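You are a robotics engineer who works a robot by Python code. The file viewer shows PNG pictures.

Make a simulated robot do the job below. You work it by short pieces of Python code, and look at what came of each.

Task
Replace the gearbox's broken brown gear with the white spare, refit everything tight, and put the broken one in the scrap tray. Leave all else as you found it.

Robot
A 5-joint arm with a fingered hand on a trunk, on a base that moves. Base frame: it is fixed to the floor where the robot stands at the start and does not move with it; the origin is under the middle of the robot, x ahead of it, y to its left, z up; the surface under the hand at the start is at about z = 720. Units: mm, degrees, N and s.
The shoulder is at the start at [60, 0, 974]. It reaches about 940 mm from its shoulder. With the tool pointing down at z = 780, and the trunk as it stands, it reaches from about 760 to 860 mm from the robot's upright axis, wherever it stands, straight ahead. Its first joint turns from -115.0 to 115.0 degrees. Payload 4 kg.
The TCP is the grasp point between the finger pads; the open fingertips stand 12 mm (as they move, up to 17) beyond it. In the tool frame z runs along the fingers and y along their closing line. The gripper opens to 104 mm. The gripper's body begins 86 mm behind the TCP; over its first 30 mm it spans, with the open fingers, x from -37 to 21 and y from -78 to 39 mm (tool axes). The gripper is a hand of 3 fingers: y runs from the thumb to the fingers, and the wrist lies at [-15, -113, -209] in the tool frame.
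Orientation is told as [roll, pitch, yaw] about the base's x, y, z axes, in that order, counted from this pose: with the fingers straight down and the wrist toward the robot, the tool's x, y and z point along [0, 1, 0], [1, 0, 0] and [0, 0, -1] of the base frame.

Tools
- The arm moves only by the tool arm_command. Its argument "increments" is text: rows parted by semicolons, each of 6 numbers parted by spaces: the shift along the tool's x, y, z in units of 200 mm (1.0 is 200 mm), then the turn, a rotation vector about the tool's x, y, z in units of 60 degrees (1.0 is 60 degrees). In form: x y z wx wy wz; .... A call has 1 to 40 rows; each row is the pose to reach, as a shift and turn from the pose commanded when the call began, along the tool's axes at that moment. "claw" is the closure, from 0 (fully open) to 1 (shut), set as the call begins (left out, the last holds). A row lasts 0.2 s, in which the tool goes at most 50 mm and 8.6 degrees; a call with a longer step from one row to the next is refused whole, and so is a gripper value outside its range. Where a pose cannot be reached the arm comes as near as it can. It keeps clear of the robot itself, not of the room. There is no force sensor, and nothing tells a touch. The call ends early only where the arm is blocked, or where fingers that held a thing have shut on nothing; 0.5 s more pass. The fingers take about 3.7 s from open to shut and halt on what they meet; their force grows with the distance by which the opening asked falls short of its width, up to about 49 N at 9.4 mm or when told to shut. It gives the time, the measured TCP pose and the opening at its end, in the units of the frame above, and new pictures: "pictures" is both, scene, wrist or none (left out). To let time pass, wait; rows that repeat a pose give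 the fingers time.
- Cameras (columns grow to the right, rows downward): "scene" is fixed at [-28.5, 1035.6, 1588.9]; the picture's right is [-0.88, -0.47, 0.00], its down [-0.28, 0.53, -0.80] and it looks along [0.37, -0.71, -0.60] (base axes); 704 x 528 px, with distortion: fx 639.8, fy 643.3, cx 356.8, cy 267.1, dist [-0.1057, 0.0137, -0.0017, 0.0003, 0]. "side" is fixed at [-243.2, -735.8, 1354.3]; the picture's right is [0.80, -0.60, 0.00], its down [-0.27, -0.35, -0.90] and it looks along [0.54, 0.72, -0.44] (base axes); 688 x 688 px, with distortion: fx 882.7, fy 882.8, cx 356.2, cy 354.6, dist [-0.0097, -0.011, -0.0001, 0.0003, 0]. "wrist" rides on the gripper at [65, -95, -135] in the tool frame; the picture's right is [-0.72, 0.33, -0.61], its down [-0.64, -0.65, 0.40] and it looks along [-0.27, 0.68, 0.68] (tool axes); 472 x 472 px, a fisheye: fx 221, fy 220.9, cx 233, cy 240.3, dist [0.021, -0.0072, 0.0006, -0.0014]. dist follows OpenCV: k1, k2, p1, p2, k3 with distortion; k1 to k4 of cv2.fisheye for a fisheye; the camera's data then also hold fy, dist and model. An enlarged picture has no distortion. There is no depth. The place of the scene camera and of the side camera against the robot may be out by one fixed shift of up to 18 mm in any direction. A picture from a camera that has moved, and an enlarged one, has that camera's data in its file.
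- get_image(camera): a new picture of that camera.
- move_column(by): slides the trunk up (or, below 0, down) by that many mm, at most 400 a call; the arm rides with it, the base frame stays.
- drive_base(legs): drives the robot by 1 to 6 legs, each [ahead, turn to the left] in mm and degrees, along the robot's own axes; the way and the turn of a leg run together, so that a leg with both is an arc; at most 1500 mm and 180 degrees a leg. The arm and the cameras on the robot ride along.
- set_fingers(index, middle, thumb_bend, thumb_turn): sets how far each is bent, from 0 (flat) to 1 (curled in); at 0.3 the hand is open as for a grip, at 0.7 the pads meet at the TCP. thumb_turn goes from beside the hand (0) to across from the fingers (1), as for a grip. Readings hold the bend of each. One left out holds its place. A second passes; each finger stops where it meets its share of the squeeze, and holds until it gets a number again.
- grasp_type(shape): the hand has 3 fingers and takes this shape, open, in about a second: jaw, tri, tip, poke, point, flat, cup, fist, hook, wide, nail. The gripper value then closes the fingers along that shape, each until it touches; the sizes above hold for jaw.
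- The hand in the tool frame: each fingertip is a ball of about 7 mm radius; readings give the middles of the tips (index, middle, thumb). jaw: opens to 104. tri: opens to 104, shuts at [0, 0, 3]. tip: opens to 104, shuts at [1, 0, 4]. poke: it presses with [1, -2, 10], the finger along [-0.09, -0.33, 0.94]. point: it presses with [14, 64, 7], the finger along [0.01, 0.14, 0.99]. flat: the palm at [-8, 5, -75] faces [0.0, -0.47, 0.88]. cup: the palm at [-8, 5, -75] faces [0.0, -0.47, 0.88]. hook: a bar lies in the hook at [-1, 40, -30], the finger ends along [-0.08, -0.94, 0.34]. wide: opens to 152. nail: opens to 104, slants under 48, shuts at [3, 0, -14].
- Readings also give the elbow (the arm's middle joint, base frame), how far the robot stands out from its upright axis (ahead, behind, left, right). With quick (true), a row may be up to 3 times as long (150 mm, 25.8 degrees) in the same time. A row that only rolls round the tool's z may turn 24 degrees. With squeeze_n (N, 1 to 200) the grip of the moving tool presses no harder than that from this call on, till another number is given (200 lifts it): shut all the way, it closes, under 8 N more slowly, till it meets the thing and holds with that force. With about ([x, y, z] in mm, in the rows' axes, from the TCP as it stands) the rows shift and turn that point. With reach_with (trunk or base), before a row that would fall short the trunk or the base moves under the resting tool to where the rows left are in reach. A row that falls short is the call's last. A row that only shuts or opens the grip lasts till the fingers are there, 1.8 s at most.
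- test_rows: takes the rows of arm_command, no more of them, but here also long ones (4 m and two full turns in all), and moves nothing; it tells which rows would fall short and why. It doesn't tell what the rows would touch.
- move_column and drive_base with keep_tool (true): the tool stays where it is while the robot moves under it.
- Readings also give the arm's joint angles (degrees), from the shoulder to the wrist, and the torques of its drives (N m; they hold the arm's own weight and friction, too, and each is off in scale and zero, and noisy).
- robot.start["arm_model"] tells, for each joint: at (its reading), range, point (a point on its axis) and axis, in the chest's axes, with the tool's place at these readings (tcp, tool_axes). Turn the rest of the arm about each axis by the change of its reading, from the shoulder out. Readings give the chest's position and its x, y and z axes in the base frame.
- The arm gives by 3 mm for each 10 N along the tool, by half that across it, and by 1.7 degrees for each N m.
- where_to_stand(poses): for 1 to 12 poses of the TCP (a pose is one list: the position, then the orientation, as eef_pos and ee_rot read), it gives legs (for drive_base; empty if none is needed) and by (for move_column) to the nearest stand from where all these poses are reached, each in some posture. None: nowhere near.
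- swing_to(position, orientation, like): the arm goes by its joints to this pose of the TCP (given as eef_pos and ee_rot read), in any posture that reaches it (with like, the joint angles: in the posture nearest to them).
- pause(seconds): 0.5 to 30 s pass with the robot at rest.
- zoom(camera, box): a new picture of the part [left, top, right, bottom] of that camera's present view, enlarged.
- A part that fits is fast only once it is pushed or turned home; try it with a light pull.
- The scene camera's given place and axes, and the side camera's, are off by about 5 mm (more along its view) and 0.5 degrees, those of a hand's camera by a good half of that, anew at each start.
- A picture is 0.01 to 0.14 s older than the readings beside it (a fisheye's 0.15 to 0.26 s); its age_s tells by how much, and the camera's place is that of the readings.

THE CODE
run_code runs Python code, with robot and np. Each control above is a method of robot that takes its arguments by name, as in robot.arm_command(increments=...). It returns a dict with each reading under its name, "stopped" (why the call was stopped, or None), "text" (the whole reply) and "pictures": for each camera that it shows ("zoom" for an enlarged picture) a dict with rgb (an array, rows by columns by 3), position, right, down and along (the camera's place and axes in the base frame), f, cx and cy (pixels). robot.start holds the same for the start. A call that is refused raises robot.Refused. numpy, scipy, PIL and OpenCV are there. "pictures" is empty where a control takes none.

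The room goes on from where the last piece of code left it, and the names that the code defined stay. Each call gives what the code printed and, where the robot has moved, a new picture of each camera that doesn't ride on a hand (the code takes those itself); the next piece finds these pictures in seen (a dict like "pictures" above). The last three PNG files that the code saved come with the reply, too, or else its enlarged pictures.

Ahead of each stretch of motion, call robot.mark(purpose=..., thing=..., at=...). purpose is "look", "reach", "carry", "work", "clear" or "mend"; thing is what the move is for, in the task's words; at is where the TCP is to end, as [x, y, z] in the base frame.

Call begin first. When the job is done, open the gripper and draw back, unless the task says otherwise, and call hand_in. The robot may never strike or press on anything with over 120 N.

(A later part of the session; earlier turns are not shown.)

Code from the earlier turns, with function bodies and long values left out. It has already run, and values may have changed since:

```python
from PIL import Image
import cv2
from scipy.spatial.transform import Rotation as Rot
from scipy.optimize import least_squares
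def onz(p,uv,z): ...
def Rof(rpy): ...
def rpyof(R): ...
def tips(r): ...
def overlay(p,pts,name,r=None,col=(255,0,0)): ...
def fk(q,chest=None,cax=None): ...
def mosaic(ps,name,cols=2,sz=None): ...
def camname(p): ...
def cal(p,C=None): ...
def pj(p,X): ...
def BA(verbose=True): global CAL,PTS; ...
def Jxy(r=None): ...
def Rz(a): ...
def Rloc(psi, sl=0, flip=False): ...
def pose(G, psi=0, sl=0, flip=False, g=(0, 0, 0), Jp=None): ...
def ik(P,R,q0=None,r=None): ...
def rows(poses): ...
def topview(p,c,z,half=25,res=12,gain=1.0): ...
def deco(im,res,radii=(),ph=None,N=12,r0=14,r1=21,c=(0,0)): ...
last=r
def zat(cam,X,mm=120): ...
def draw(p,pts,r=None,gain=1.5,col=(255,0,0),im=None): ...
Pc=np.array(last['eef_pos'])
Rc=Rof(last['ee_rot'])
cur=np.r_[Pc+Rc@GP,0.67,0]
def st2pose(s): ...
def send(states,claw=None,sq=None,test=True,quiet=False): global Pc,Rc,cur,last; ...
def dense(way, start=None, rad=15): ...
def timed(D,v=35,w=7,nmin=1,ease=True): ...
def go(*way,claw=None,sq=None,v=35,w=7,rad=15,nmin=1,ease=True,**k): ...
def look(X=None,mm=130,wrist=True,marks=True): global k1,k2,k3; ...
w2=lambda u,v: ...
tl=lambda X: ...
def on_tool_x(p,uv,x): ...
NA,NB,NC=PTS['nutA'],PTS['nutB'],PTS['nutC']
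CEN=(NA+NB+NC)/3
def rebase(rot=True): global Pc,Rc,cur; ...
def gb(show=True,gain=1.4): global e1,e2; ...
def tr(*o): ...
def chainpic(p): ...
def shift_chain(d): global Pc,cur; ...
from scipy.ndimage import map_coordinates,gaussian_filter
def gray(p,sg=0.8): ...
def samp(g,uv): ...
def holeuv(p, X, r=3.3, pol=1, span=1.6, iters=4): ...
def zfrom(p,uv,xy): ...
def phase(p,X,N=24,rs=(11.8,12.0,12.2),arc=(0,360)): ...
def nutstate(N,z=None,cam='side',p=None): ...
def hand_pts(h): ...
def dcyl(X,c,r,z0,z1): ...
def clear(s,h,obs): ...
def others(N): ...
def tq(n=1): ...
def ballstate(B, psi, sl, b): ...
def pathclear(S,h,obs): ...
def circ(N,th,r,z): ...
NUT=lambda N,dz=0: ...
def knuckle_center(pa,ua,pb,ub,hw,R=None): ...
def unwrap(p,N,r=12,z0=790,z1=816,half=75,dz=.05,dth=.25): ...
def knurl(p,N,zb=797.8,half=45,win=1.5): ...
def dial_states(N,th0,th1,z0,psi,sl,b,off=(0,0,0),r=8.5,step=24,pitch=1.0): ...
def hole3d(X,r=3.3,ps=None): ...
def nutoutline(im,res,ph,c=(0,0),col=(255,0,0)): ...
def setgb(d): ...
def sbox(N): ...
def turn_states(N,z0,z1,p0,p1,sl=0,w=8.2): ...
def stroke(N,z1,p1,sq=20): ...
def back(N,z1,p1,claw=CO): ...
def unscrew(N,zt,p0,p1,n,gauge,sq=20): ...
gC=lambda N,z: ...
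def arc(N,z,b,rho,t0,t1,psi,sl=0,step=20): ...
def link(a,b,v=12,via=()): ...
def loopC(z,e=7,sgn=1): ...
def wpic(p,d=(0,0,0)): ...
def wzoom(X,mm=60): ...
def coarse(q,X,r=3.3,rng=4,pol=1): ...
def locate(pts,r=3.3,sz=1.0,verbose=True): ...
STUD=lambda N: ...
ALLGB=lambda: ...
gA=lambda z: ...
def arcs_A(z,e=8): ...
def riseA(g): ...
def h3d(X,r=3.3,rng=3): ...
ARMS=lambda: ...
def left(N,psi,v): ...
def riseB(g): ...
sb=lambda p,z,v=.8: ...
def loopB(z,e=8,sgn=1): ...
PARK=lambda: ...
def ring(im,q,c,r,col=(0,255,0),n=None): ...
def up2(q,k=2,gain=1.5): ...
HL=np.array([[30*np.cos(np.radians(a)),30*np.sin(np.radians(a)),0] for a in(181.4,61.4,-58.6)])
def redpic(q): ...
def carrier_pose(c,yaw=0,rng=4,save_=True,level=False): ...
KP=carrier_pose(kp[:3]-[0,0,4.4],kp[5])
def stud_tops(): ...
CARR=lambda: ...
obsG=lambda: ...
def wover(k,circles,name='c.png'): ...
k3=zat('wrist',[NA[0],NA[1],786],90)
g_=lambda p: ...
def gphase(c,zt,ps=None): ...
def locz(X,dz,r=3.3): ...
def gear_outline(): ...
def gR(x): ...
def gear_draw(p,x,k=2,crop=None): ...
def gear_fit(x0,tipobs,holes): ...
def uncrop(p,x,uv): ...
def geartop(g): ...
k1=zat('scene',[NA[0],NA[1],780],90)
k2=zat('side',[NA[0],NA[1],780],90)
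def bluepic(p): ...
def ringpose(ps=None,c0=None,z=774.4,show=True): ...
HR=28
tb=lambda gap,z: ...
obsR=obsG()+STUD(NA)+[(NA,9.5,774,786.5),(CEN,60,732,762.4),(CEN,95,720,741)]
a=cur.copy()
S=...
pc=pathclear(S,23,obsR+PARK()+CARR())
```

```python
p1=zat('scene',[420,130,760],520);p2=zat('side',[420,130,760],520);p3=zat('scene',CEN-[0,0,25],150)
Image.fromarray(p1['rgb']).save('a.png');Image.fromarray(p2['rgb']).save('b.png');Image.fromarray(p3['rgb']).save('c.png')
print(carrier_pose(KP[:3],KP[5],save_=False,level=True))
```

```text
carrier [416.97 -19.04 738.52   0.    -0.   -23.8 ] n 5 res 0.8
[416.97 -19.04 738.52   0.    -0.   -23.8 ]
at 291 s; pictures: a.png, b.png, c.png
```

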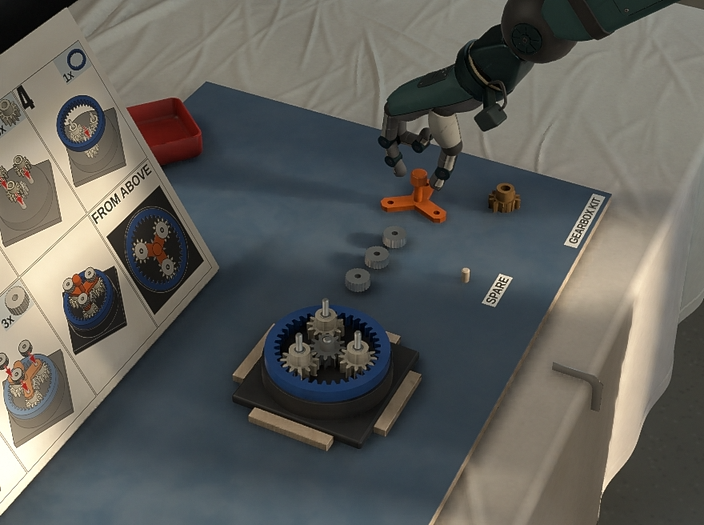

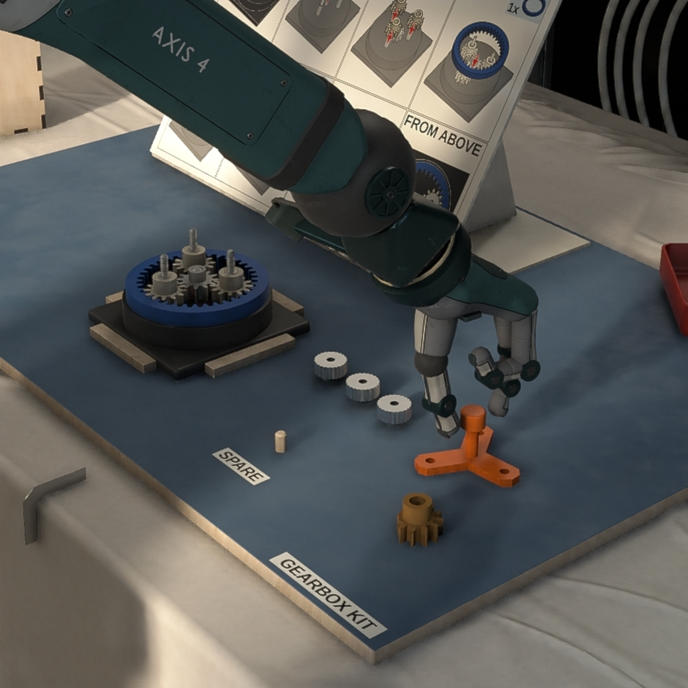

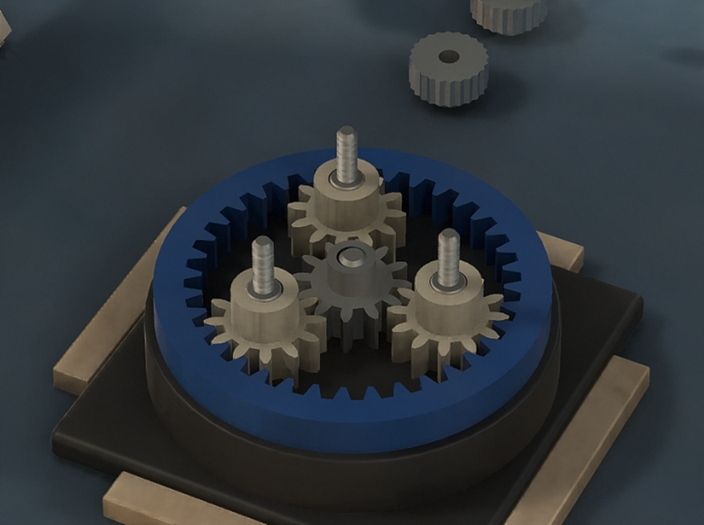

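```python
shift_chain([-0.4,-0.3,0.5])
robot.mark(purpose='reach',thing='orange carrier',at=[418.2,-19.0,771])
s=np.array([418.2,-19.05,767.6,0,0])
r=send([s,s],claw=1,sq=14)
print(carrier_pose(KP[:3],KP[5],save_=False))
look(np.array([416.94,-19.05,755]),120)
```

```text
t 292.2 s [418.2  -19.05 767.6    0.     0.  ] eP [ 0.58 -0.3  -0.2 ] eR [-0.41 -0.28  0.22] w 11.7 tips [0.7, 13.0, 3.7] [0.4, -15.7, 3.5] tq [0.25, -20.32, -5.92, -0.79, 0.35] None
carrier [417.46 -18.97 738.55   0.43  -0.18 -23.67] n 4 res 0.64
[417.46 -18.97 738.55   0.43  -0.18 -23.67]
at 292 s; pictures: scene, side, a.png, b.png, c.png
```

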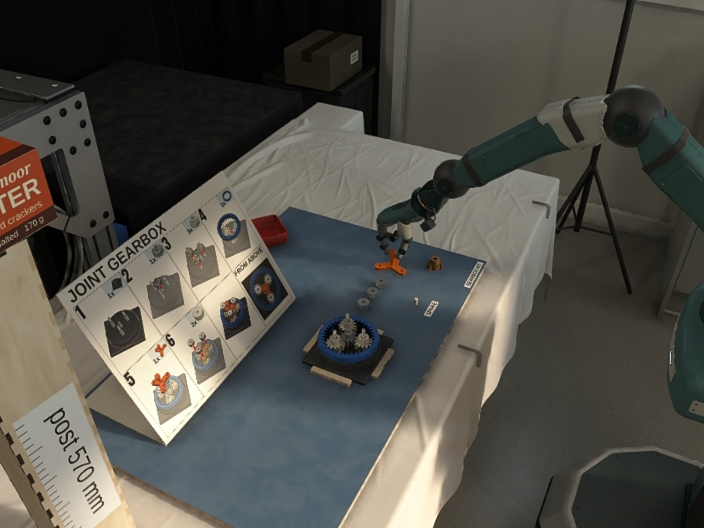

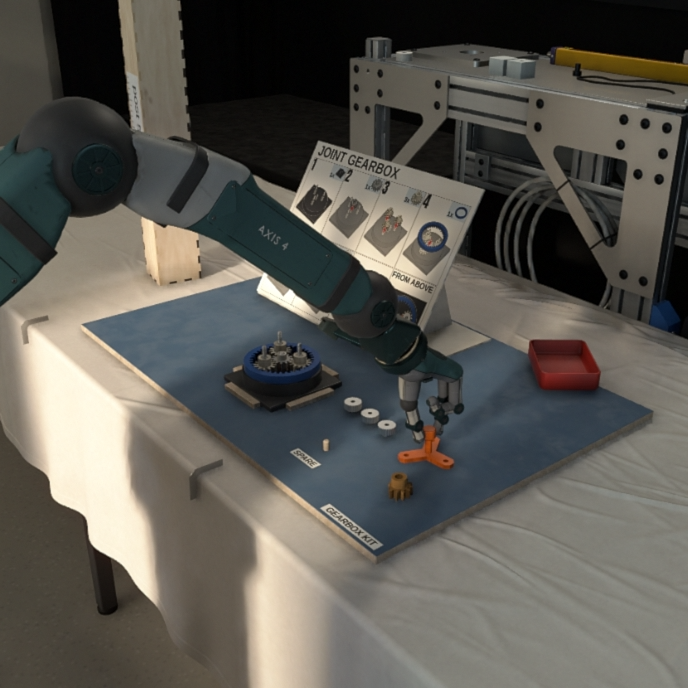

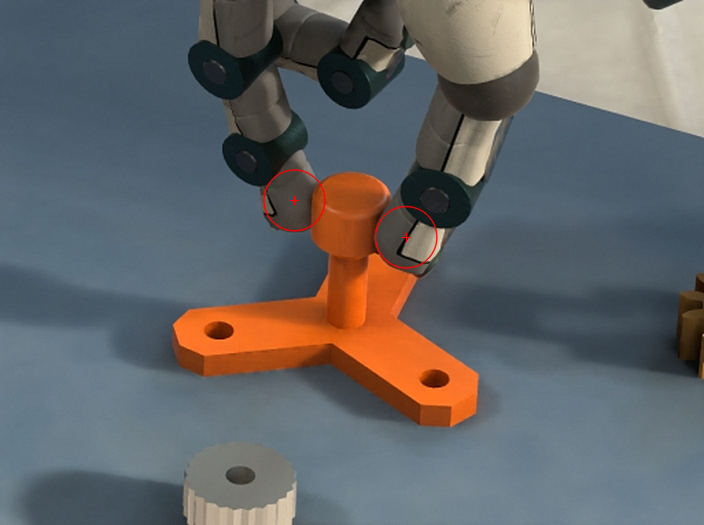

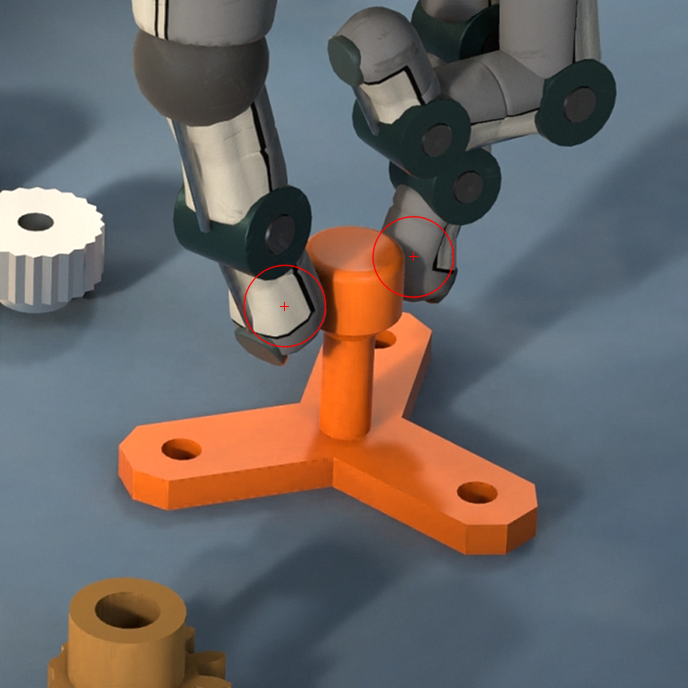

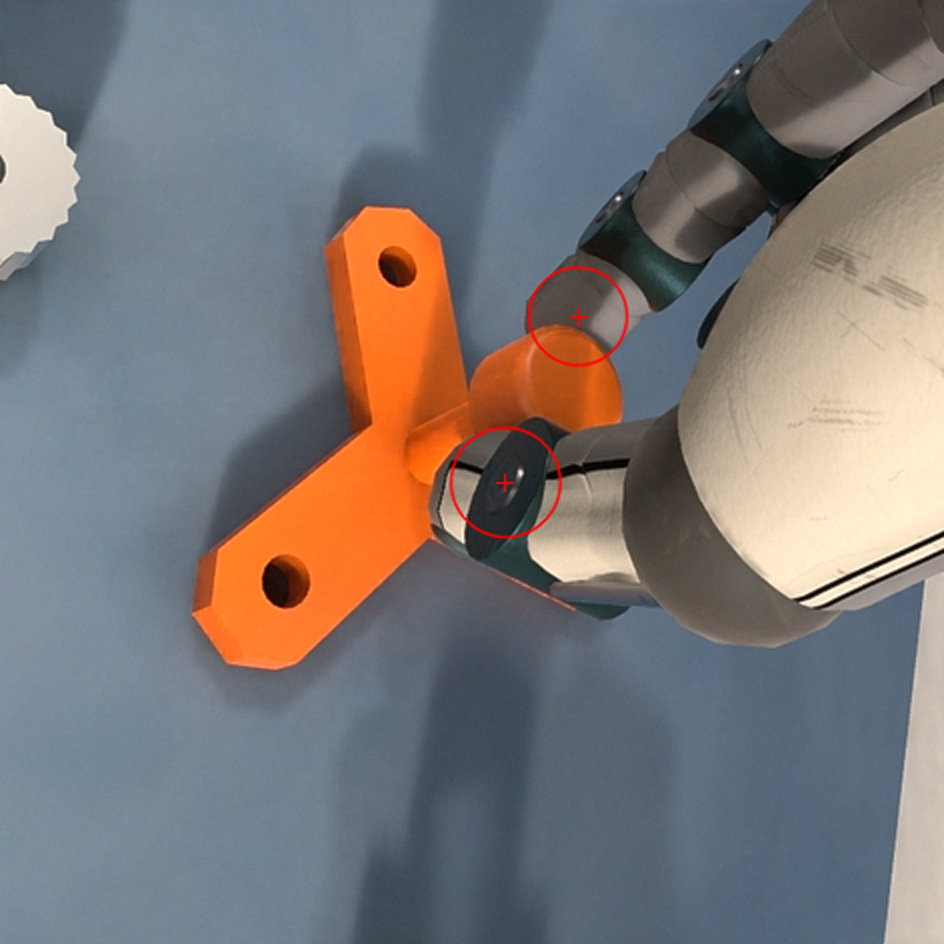

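```python
Kc=carrier_pose(KP[:3],KP[5],save_=False,level=True)
KT=Rc.T@(Kc[:3]-Pc);KR=Rc.T@Rz(Kc[5])   # carrier in the tool frame
def kpose(s):
    P,R=st2pose(np.array(s,float));return P+R@KT,np.degrees(Rot.from_matrix(R@KR).as_rotvec())
# wrist reference of the holes in the tool frame
def wholes():
    c,rv=kpose(cur);out=[]
    for h in HL:
        X=c+Rot.from_rotvec(np.radians(rv)).apply(h);p=wzoom(X)
        if p is None: out.append(None);continue
        q=redpic(wpic(p));X1,sc=coarse(q,X,3.5,4);uv,rr,e=holeuv(q,X1,3.5,span=.8)
        out.append(np.r_[Rc.T@(onz(q,uv,X[2])-X),rr,sc] if sc>.17 and abs(rr-3.5)<.3 else None)
    return out
W0=wholes();print(W0)
def kstate(c,yaw=0):
    f=lambda x:np.r_[kpose(np.r_[x,0])[0]-c,kpose(np.r_[x,0])[1][2]-yaw]
    return np.r_[least_squares(f,np.r_[c,0]).x,0]
s=kstate(np.r_[CEN[:2],815.5]);print(s)
robot.mark(purpose='carry',thing='orange carrier',at=[float(s[0]),float(s[1]),825.5])
S=list(timed(dense([[cur[0],cur[1],815,0,0],[s[0]+5,s[1]-25,866,s[3],0],s],rad=40),35,7))
r=send(S+[s,s])
print(wholes())
K1=carrier_pose(np.r_[CEN[:2],815.5],0)
k3=zat('wrist',np.r_[CEN[:2],810],110);Image.fromarray(cv2.resize(k3['rgb'],None,fx=2,fy=2,interpolation=cv2.INTER_CUBIC)).save('c.png')
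```

```text
carrier [417.45 -19.08 738.47  -0.    -0.   -24.01] n 3 res 0.58
[array([0.2 , 0.97, 0.  , 3.48, 0.3 ]), array([0.17, 1.12, 0.  , 3.49, 0.28]), None]
[376.32 265.2  844.63  -0.22   0.  ]
t 295.1 s [376.32 265.2  844.63  -0.22   0.  ] eP [-0.19 -0.81 -0.63] eR [-0.28 -0.    0.21] w 14.9 tips [1.8, 11.5, 3.9] [0.6, -15.2, 1.8] tq [-0.7, -20.91, -6.6, -0.91, 0.33] None
[array([-0.73,  0.68, -0.  ,  3.52,  0.29]), array([2.61, 0.31, 0.01, 3.48, 0.3 ]), None]
carrier [374.89 265.84 815.76   1.37   1.43   3.9 ] n 4 res 0.17
at 295 s; pictures: scene, side, a.png, b.png, c.png
```

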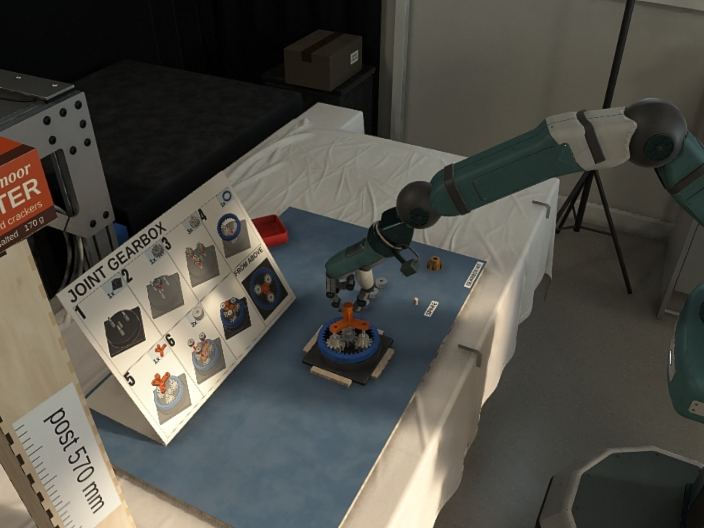

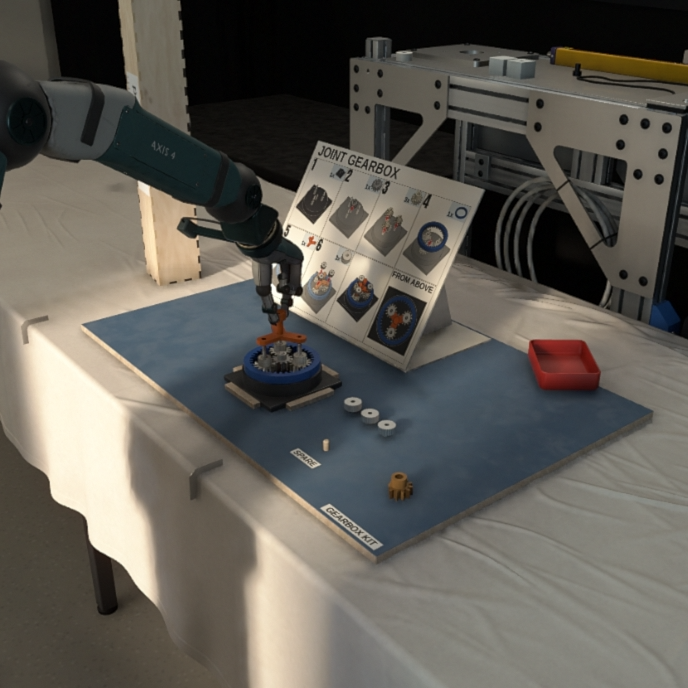

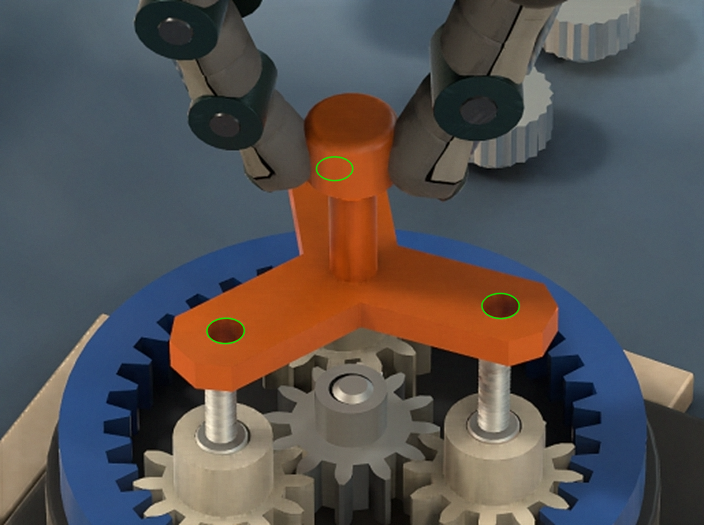

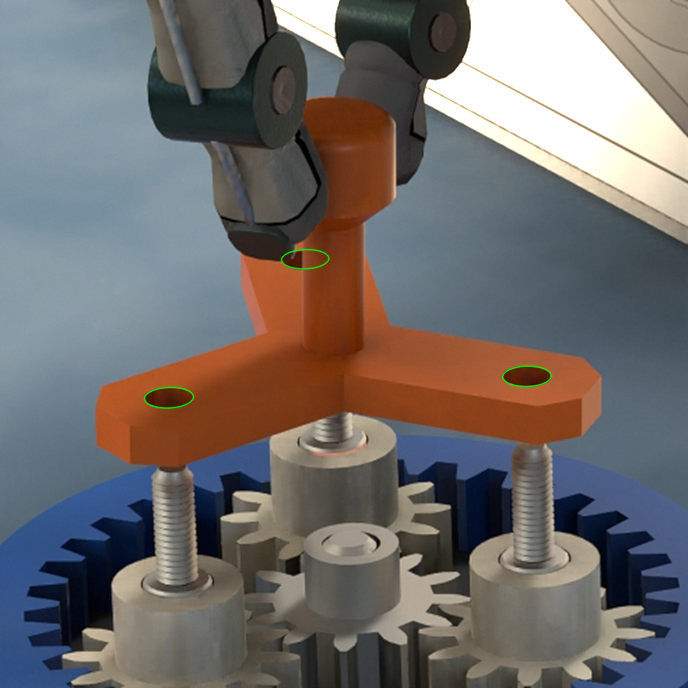

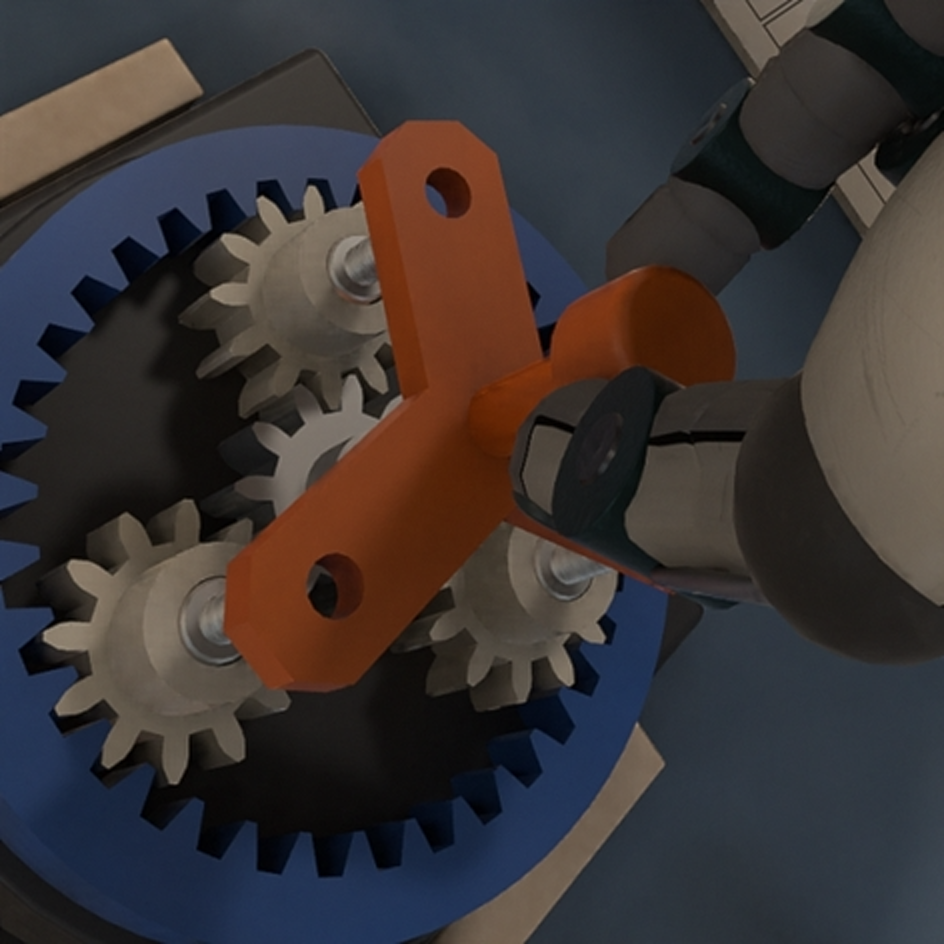

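```python
def setK(K):
    global KT,KR
    Rk=Rot.from_rotvec(np.radians(K[3:])).as_matrix();KT=Rc.T@(K[:3]+Rk@[0,0,-5]-Pc);KR=Rc.T@Rk
    print('hole bottoms vs studs',[np.round(K[:3]+Rk@(h+[0,0,-6])-np.r_[n[:2],804.8],2) for h,n in zip(HL,(NA,NB,NC))])
setK(K1)
s=kstate(np.r_[CEN[:2],807.3]);print(s)
robot.mark(purpose='carry',thing='orange carrier',at=[float(s[0]),float(s[1]),825.5])
r=send([(cur+2*s)/3,s,s])
K1=carrier_pose(np.r_[CEN[:2],812.3],0);setK(K1)
k3=zat('wrist',np.r_[CEN[:2],810],110);Image.fromarray(cv2.resize(k3['rgb'],None,fx=2,fy=2,interpolation=cv2.INTER_CUBIC)).save('c.png')
```

```text
hole bottoms vs studs [array([-0.78, -1.  ,  5.67]), array([-2.56,  2.03,  5.27]), array([0.72, 2.08, 3.96])]
[377.57 262.61 841.07  -3.67   0.  ]
t 296.2 s [377.57 262.61 841.07  -3.67   0.  ] eP [-2.22  0.12 -0.28] eR [-0.16 -0.05  0.23] w 14.5 tips [1.8, 11.5, 3.9] [1.6, -14.4, 3.2] tq [-0.09, -20.9, -6.36, -0.81, 0.27] None
carrier [375.64 264.85 812.4   -0.     0.     0.05] n 1 res 0.0
hole bottoms vs studs [array([-0.01, -0.11,  1.6 ]), array([0.14, 0.01, 1.6 ]), array([-0.05, -0.17,  1.6 ])]
at 296 s; pictures: scene, side, a.png, b.png, c.png
```

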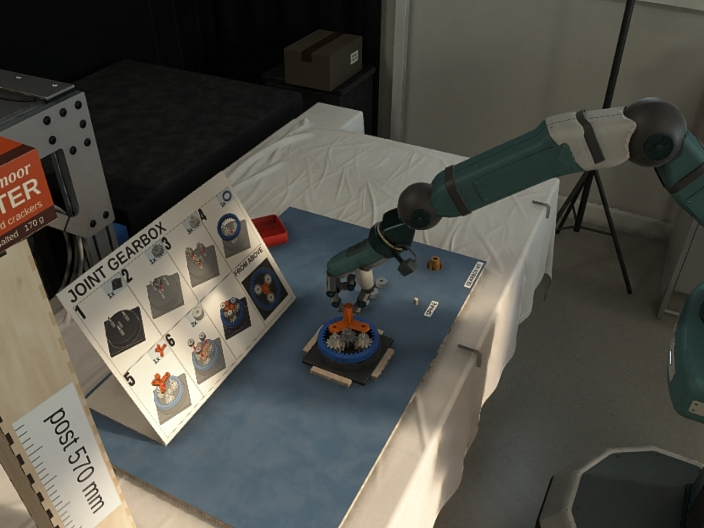

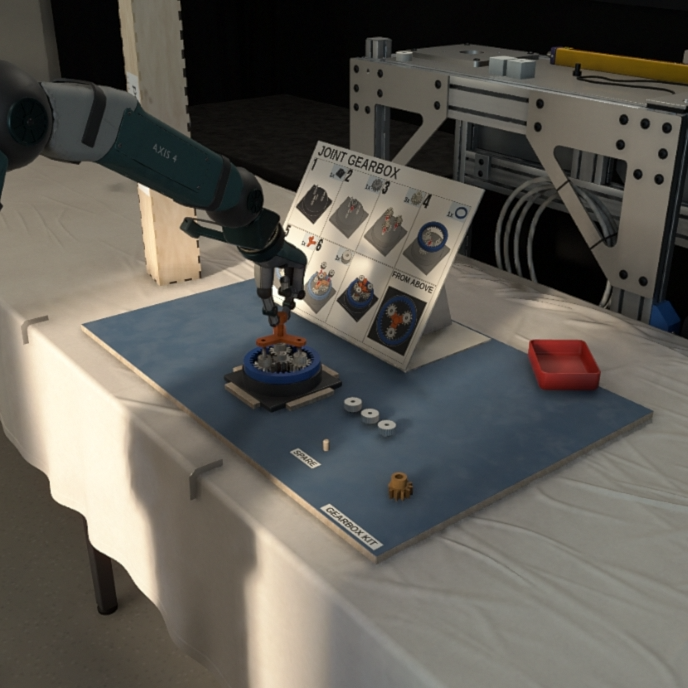

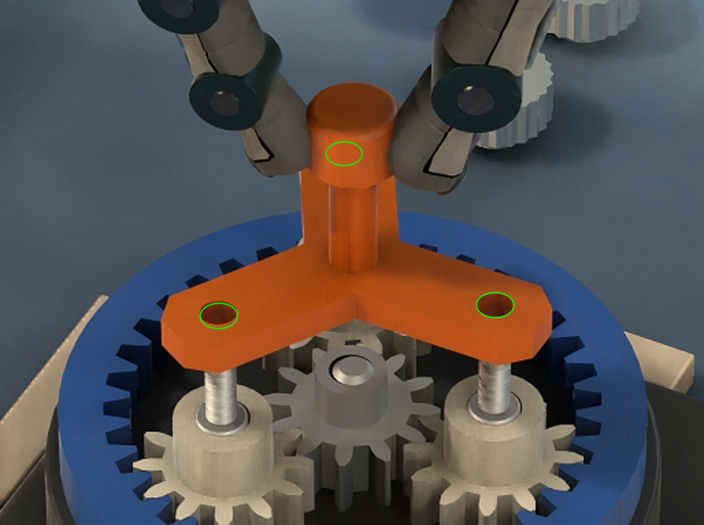

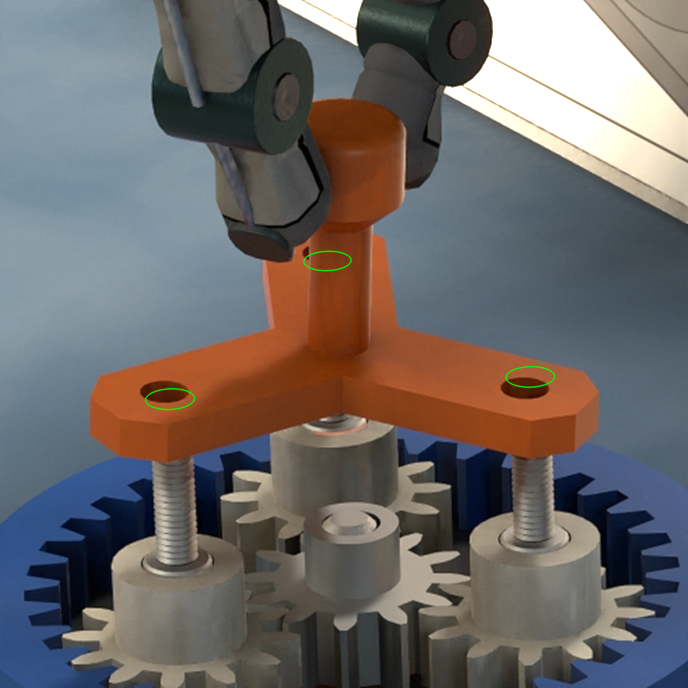

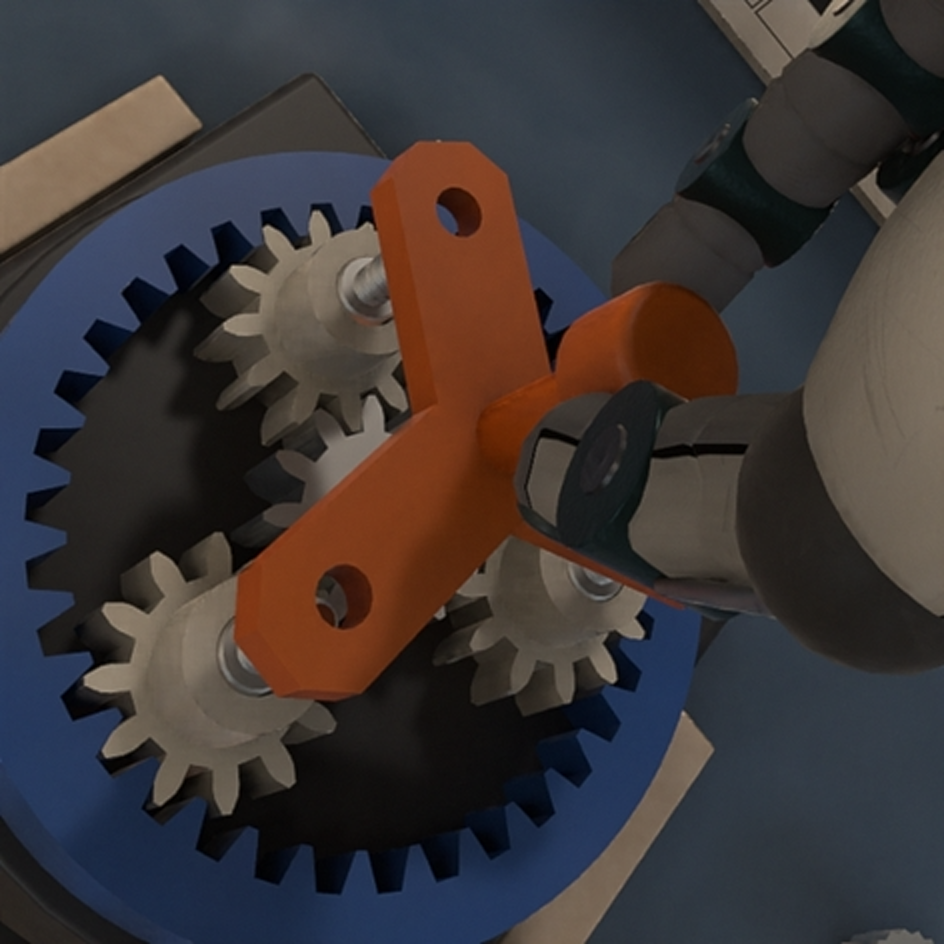

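```python
def carrier_pose2(K0,rng=3,pri=.02,show=True):
    K0=np.array(K0,float);c=K0[:3];qs=[cal(zat('scene',c,100)),cal(zat('side',c,100))];obs=[]
    R0=Rot.from_rotvec(np.radians(K0[3:]))
    for q,ids in zip(qs,((0,1),(0,2))):
        for i in ids:
            h=HL[i];X=c+R0.apply(h);qr=redpic(q);X1,sc=coarse(qr,X,3.5,rng);uv,rr,e=holeuv(qr,X1,3.5,span=.9)
            print(i,'sc %.2f r %.2f e %.3f'%(sc,rr,e),uv)
            if sc>.12 and abs(rr-3.5)<.45: obs.append((q,uv,h))
    f=lambda x:np.concatenate([(pj(q,x[:3]+Rot.from_rotvec(np.radians(x[3:])).apply(h))[0]-uv) for q,uv,h in obs]+[x[3:5]*pri])
    s=least_squares(f,K0);print('carrier',s.x,'n',len(obs),'res',np.abs(s.fun).max().round(2))
    Rk=Rot.from_rotvec(np.radians(s.x[3:]));th=np.radians(np.arange(0,360,5));D=np.c_[np.cos(th),np.sin(th),0*th]
    if show:
      for q,nm in zip(qs,('a.png','b.png')):
        im=np.clip(q['rgb']*1.5,0,255).astype(np.uint8)
        for h,r_ in [(h,3.5) for h in HL]+[(np.array([0,0,24]),9),(np.array([0,0,35]),8)]:
            P=pj(q,s.x[:3]+Rk.apply(h+r_*D));cv2.polylines(im,[np.round(P*16).astype(np.int32)],True,(0,255,0),1,cv2.LINE_AA,4)
        for n in(NA,NB,NC): ring(im,q,np.r_[n[:2],796],3,(0,255,255))
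        Image.fromarray(im).save(nm)
    return s.x
K1=carrier_pose2(np.r_[CEN[:2],812.3,2,2,0]);setK(K1)
```

```text
0 sc 0.30 r 3.38 e 0.047 [494.68 304.64]
1 sc 0.30 r 3.40 e 0.070 [217.64 312.09]
0 sc 0.30 r 3.53 e 0.111 [164.11 391.36]
2 sc 0.30 r 3.50 e 0.106 [524.83 387.97]
carrier [375.26 265.06 812.4    2.37   1.76  -1.23] n 4 res 0.28
hole bottoms vs studs [array([-0.57,  1.  ,  2.52]), array([0.17, 0.12, 2.25]), array([-1.21, -0.02,  0.07])]
at 296 s; pictures: a.png, b.png
```

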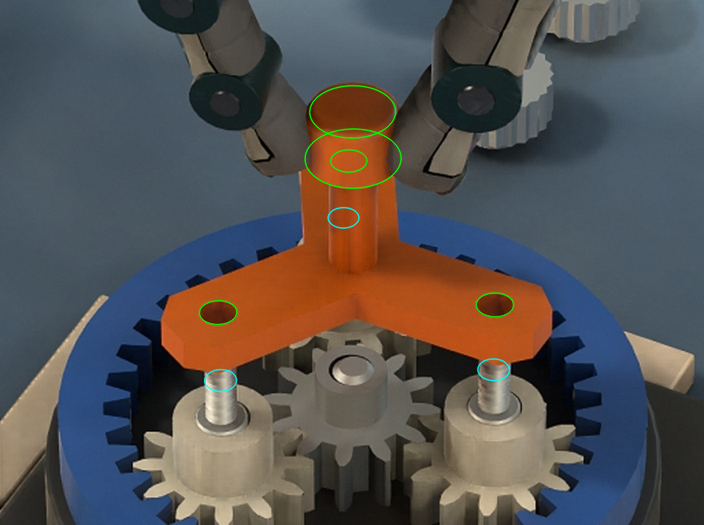

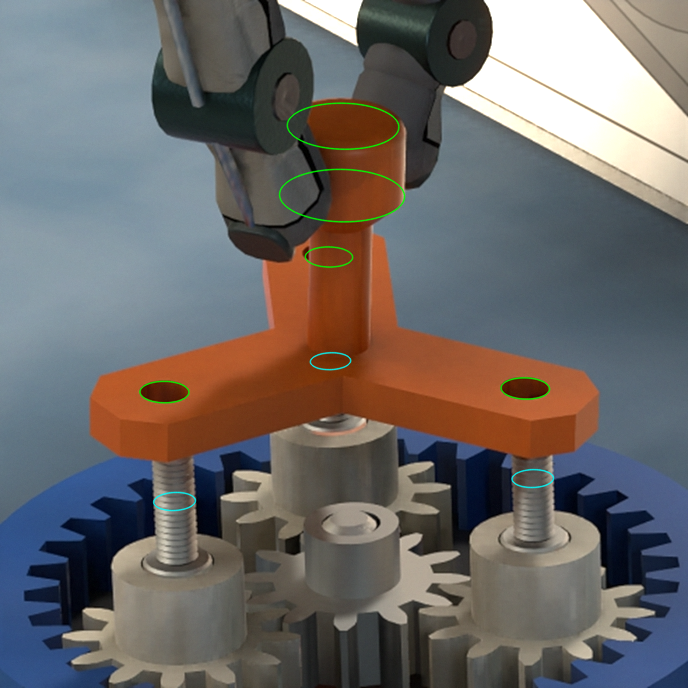

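```python
ANG=np.degrees(np.arctan2(HL[:,1],HL[:,0]))
def kmodel(shape,cam):
    w,L,ch,rs=shape;P=[];N=[];tag=[]
    for i,a in enumerate(ANG):
        R=Rz(a);u0=w/np.tan(np.radians(60))
        segs=[((u0,w),(L-ch,w),(0,1),14),((L-ch,w),(L,w-ch),(.707,.707),3),((L,w-ch),(L,-w+ch),(1,0),5),((L,-w+ch),(L-ch,-w),(.707,-.707),3),((L-ch,-w),(u0,-w),(0,-1),14)]
        for p,q,n,k in segs:
            n3=R@np.r_[n,0];facing=n3@cam>0.1
            for t in (np.arange(k)+1)/(k+1):
                x=np.array(p)*(1-t)+np.array(q)*t
                P.append(R@np.r_[x,-6 if facing else 0]);N.append(n3);tag.append(i if abs(n3@cam)>.1 or n3@cam<0 else 9)
    l=np.array([-cam[1],cam[0],0]);l/=np.linalg.norm(l)
    for sg in(1,-1):
        for z in np.arange(2,17,1.5): P.append(sg*l*rs+[0,0,z]);N.append(sg*l);tag.append(3)
    return np.array(P),np.array(N),np.array(tag)
def kfit(qs,K0,shape,fitshape=False,level=False,show=True):
    x=np.r_[K0,shape];qs=[cal(q) for q in qs]
    cams=[(q['position']-K0[:3])/np.linalg.norm(q['position']-K0[:3]) for q in qs];cams=[Rz(-K0[5])@c for c in cams]
    T=lambda x,P:x[:3]+Rot.from_rotvec(np.radians(x[3:6])).apply(P)
    ho=[]
    for q in qs:
        for h in HL:
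            qr=redpic(q);X1,sc=coarse(qr,T(x,h),3.5,2);uv,rr,e=holeuv(qr,X1,3.5,span=.9)
            if sc>.25 and abs(rr-3.5)<.25 and e<.2: ho.append((q,uv,h))
    for span in(10,6,4,3):
        O=[]
        for q,c in zip(qs,cams):
            P,N,tg=kmodel(x[6:],c);u=pj(q,T(x,P));tt=np.where((tg==3)[:,None],[0,0,1.],np.cross([0,0,1],N));d=pj(q,T(x,P+tt))-u;n=np.c_[d[:,1],-d[:,0]];n/=np.linalg.norm(n,axis=1)[:,None]
            n*=np.sign(((pj(q,T(x,P+N))-u)*n).sum(1))[:,None]
            im=q['rgb'].astype(float);g=gaussian_filter((im[...,0]-im[...,2])/(im.sum(2)+20),1.0);gl=gaussian_filter(np.log(im[...,0]+10),1.0)
            t=np.linspace(-span,span,8*span+1);U=u[:,None]+n[:,None]*t[None,:,None]
            G=-np.gradient(samp(g,U),axis=1)*4;G2=np.abs(np.gradient(samp(gl,U),axis=1))*4*3;G=np.where((tg==3)[:,None],G2,G)
            k=G.argmax(1);ok=(G.max(1)>.05)&(k>1)&(k<len(t)-2)&(tg<9)
            O.append((q,c,ok,u+n*t[k][:,None],n))
        def f(y):
            yy=np.r_[y[:6],y[6:] if fitshape else shape]
            return np.concatenate([((pj(q,T(yy,kmodel(yy[6:],c)[0]))-e)*n).sum(1)[ok] for q,c,ok,e,n in O]+[np.tile(pj(q,T(yy,h))[0]-uv,6) for q,uv,h in ho]+[y[3:5]*(1000 if level else .001)])
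        s=least_squares(f,x if fitshape else x[:6],loss='soft_l1',f_scale=.5);x=np.r_[s.x[:6],s.x[6:] if fitshape else shape]
    print('kfit',x,'holes',len(ho),'med',np.median(np.abs(s.fun)).round(2))
    if show:
        for (q,c,ok,e,n),nm in zip(O,('a.png','b.png')):
            im=np.clip(q['rgb']*1.5,0,255).astype(np.uint8)
            for p,o in zip(pj(q,T(x,kmodel(x[6:],c)[0])),ok): cv2.circle(im,tuple(np.round(p*16).astype(int).tolist()),20,(0,255,0) if o else (255,0,255),-1,cv2.LINE_AA,4)
            Image.fromarray(im).save(nm)
    return x
x0=kfit([k1,k2],np.r_[Kc[:3],0,0,-23.8],[9,39,4,4.3],fitshape=True,show=False)
KS=x0[6:]
qs=[zat('scene',K1[:3],100),zat('side',K1[:3],100)]
K2=kfit(qs,K1,KS)[:6];setK(K2)
```

```text
kfit [417.46 -19.1  738.5    0.36  -0.19 -23.66   9.12  40.08   4.91   4.46] holes 3 med 0.26
kfit [375.24 265.46 812.47   3.05   1.68  -0.65   9.12  40.08   4.91   4.46] holes 4 med 0.5
hole bottoms vs studs [array([-0.58,  1.16,  2.53]), array([-0.1 ,  0.73,  2.65]), array([-0.97,  0.62, -0.14])]
at 296 s; pictures: a.png, b.png
```

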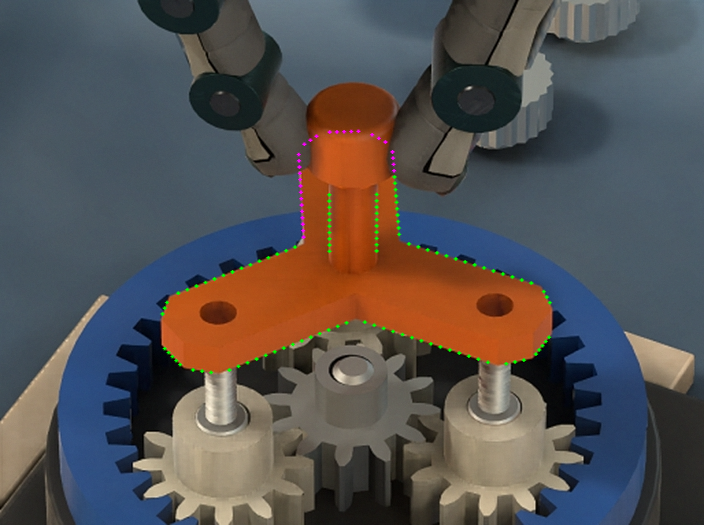

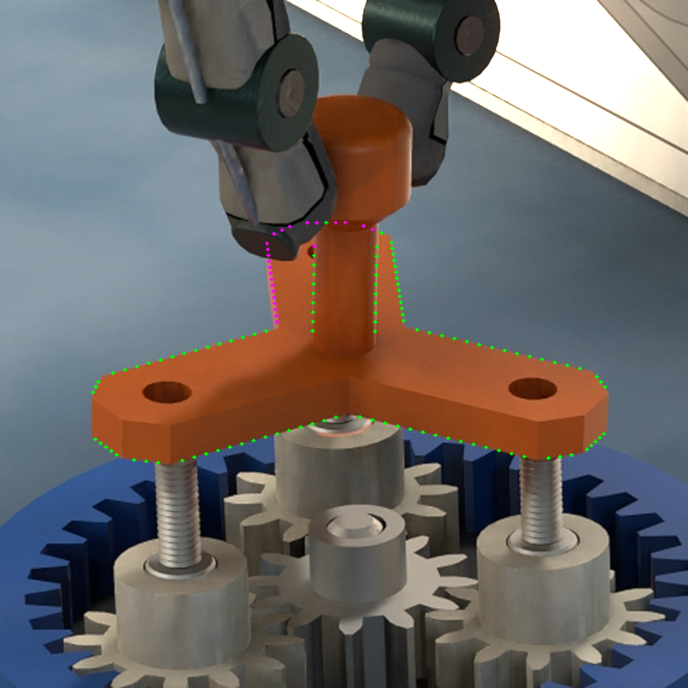

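```python
s=kstate(np.r_[CEN[:2],807.3]);print(s)
S=[s,s+[0,0,-1.2,0,0],s+[0,0,-2.8,0,0],s+[-.1,.2,-4.6,0,0],s+[-.3,.5,-6.5,0,0],s+[-.4,.7,-8,0,0]]
r=send(S+[S[-1]])
qs=[zat('scene',K2[:3]-[0,0,8],100),zat('side',K2[:3]-[0,0,8],100)]
K3=kfit(qs,np.r_[CEN[:2],804.3,1.5,1,0],KS)[:6];setK(K3)
```

```text
[378.03 262.13 840.92  -3.01   0.  ]
t 297.6 s [377.63 262.83 832.92  -3.01   0.  ] eP [ 0.63 -1.03  3.87] eR [-0.04 -0.43  0.  ] w 14.6 tips [1.8, 11.5, 3.9] [3.0, -13.5, 2.4] tq [-1.79, -15.71, -3.33, -0.05, 0.35] None
kfit [376.5  264.93 803.53  -1.83   0.93  -2.66   9.12  40.08   4.91   4.46] holes 0 med 0.76
hole bottoms vs studs [array([ 0.75,  1.21, -6.77]), array([ 2.12, -0.83, -8.34]), array([-0.52, -0.98, -6.68])]
at 298 s; pictures: scene, side, a.png, b.png
```

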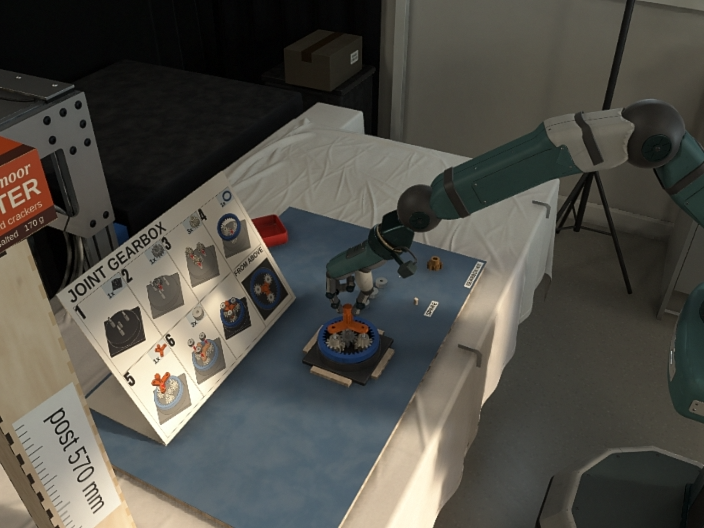

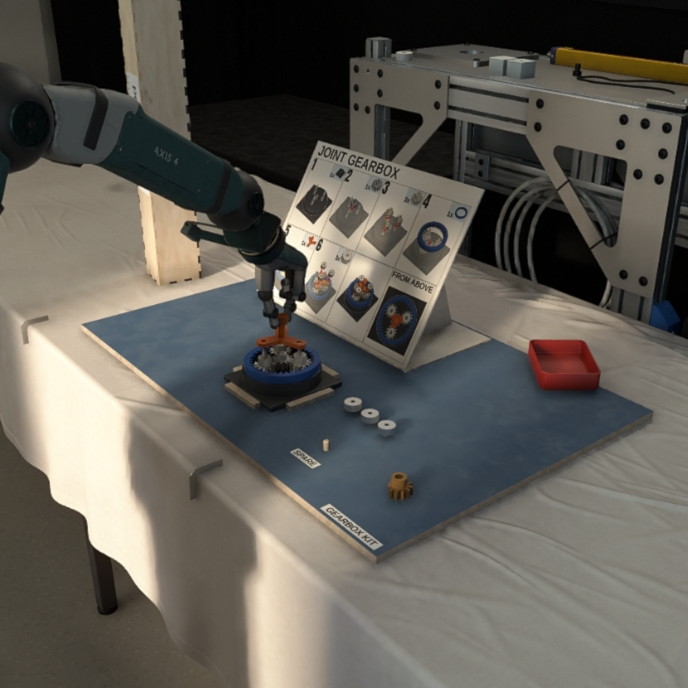

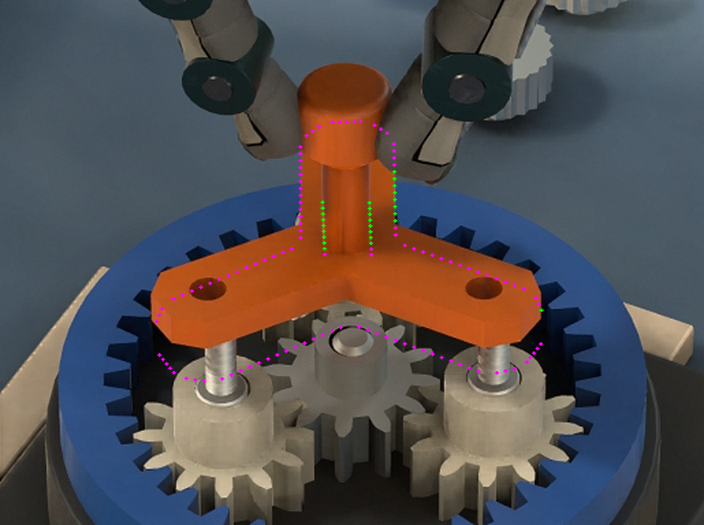

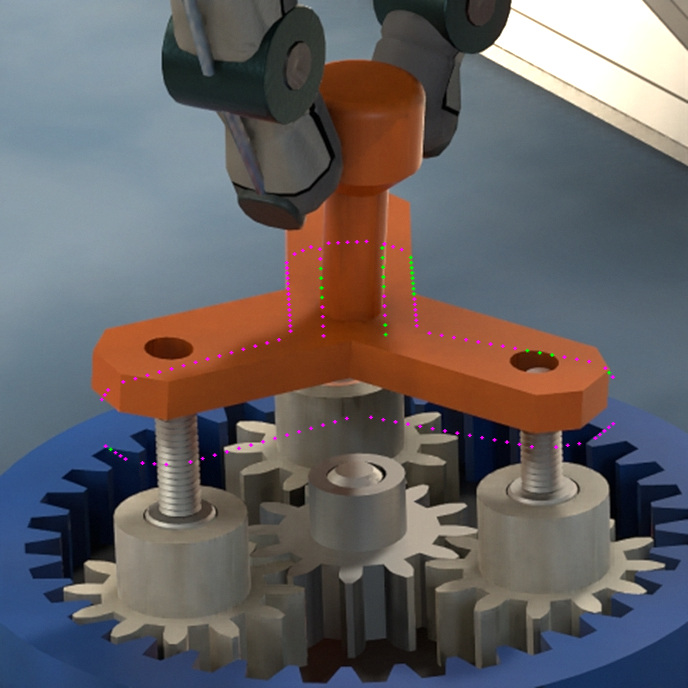

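```python
K3=carrier_pose2(np.r_[CEN[:2],809.5,4,2,0],rng=4,show=False)
K3=kfit(qs,K3,KS)[:6];K3=kfit(qs,K3,KS)[:6];setK(K3)
k3=zat('wrist',np.r_[CEN[:2],808],100);Image.fromarray(cv2.resize(np.clip(k3['rgb']*1.5,0,255).astype(np.uint8),None,fx=2,fy=2,interpolation=cv2.INTER_CUBIC)).save('c.png')
print(ringpose(show=False))
```

```text
0 sc 0.29 r 3.31 e 0.092 [483.36 306.6 ]
1 sc 0.30 r 3.33 e 0.082 [207.34 307.52]
0 sc 0.30 r 3.57 e 0.167 [165.29 378.37]
2 sc 0.29 r 3.42 e 0.134 [525.33 390.86]
carrier [376.51 266.22 809.81   5.38   2.66  -2.56] n 4 res 0.22
kfit [376.46 265.68 809.65   3.99   2.95  -3.64   9.12  40.08   4.91   4.46] holes 4 med 0.5
kfit [376.46 265.63 809.65   3.88   2.94  -3.8    9.12  40.08   4.91   4.46] holes 4 med 0.5
hole bottoms vs studs [array([0.57, 3.05, 0.42]), array([ 2.42,  0.15, -0.16]), array([-1.34,  0.13, -3.66])]
ring [[-0.   -0.15  4.69  9.36]
 [-0.2  -0.4   4.8   8.16]]
[-0.1  -0.28]
at 298 s; pictures: a.png, b.png, c.png
```

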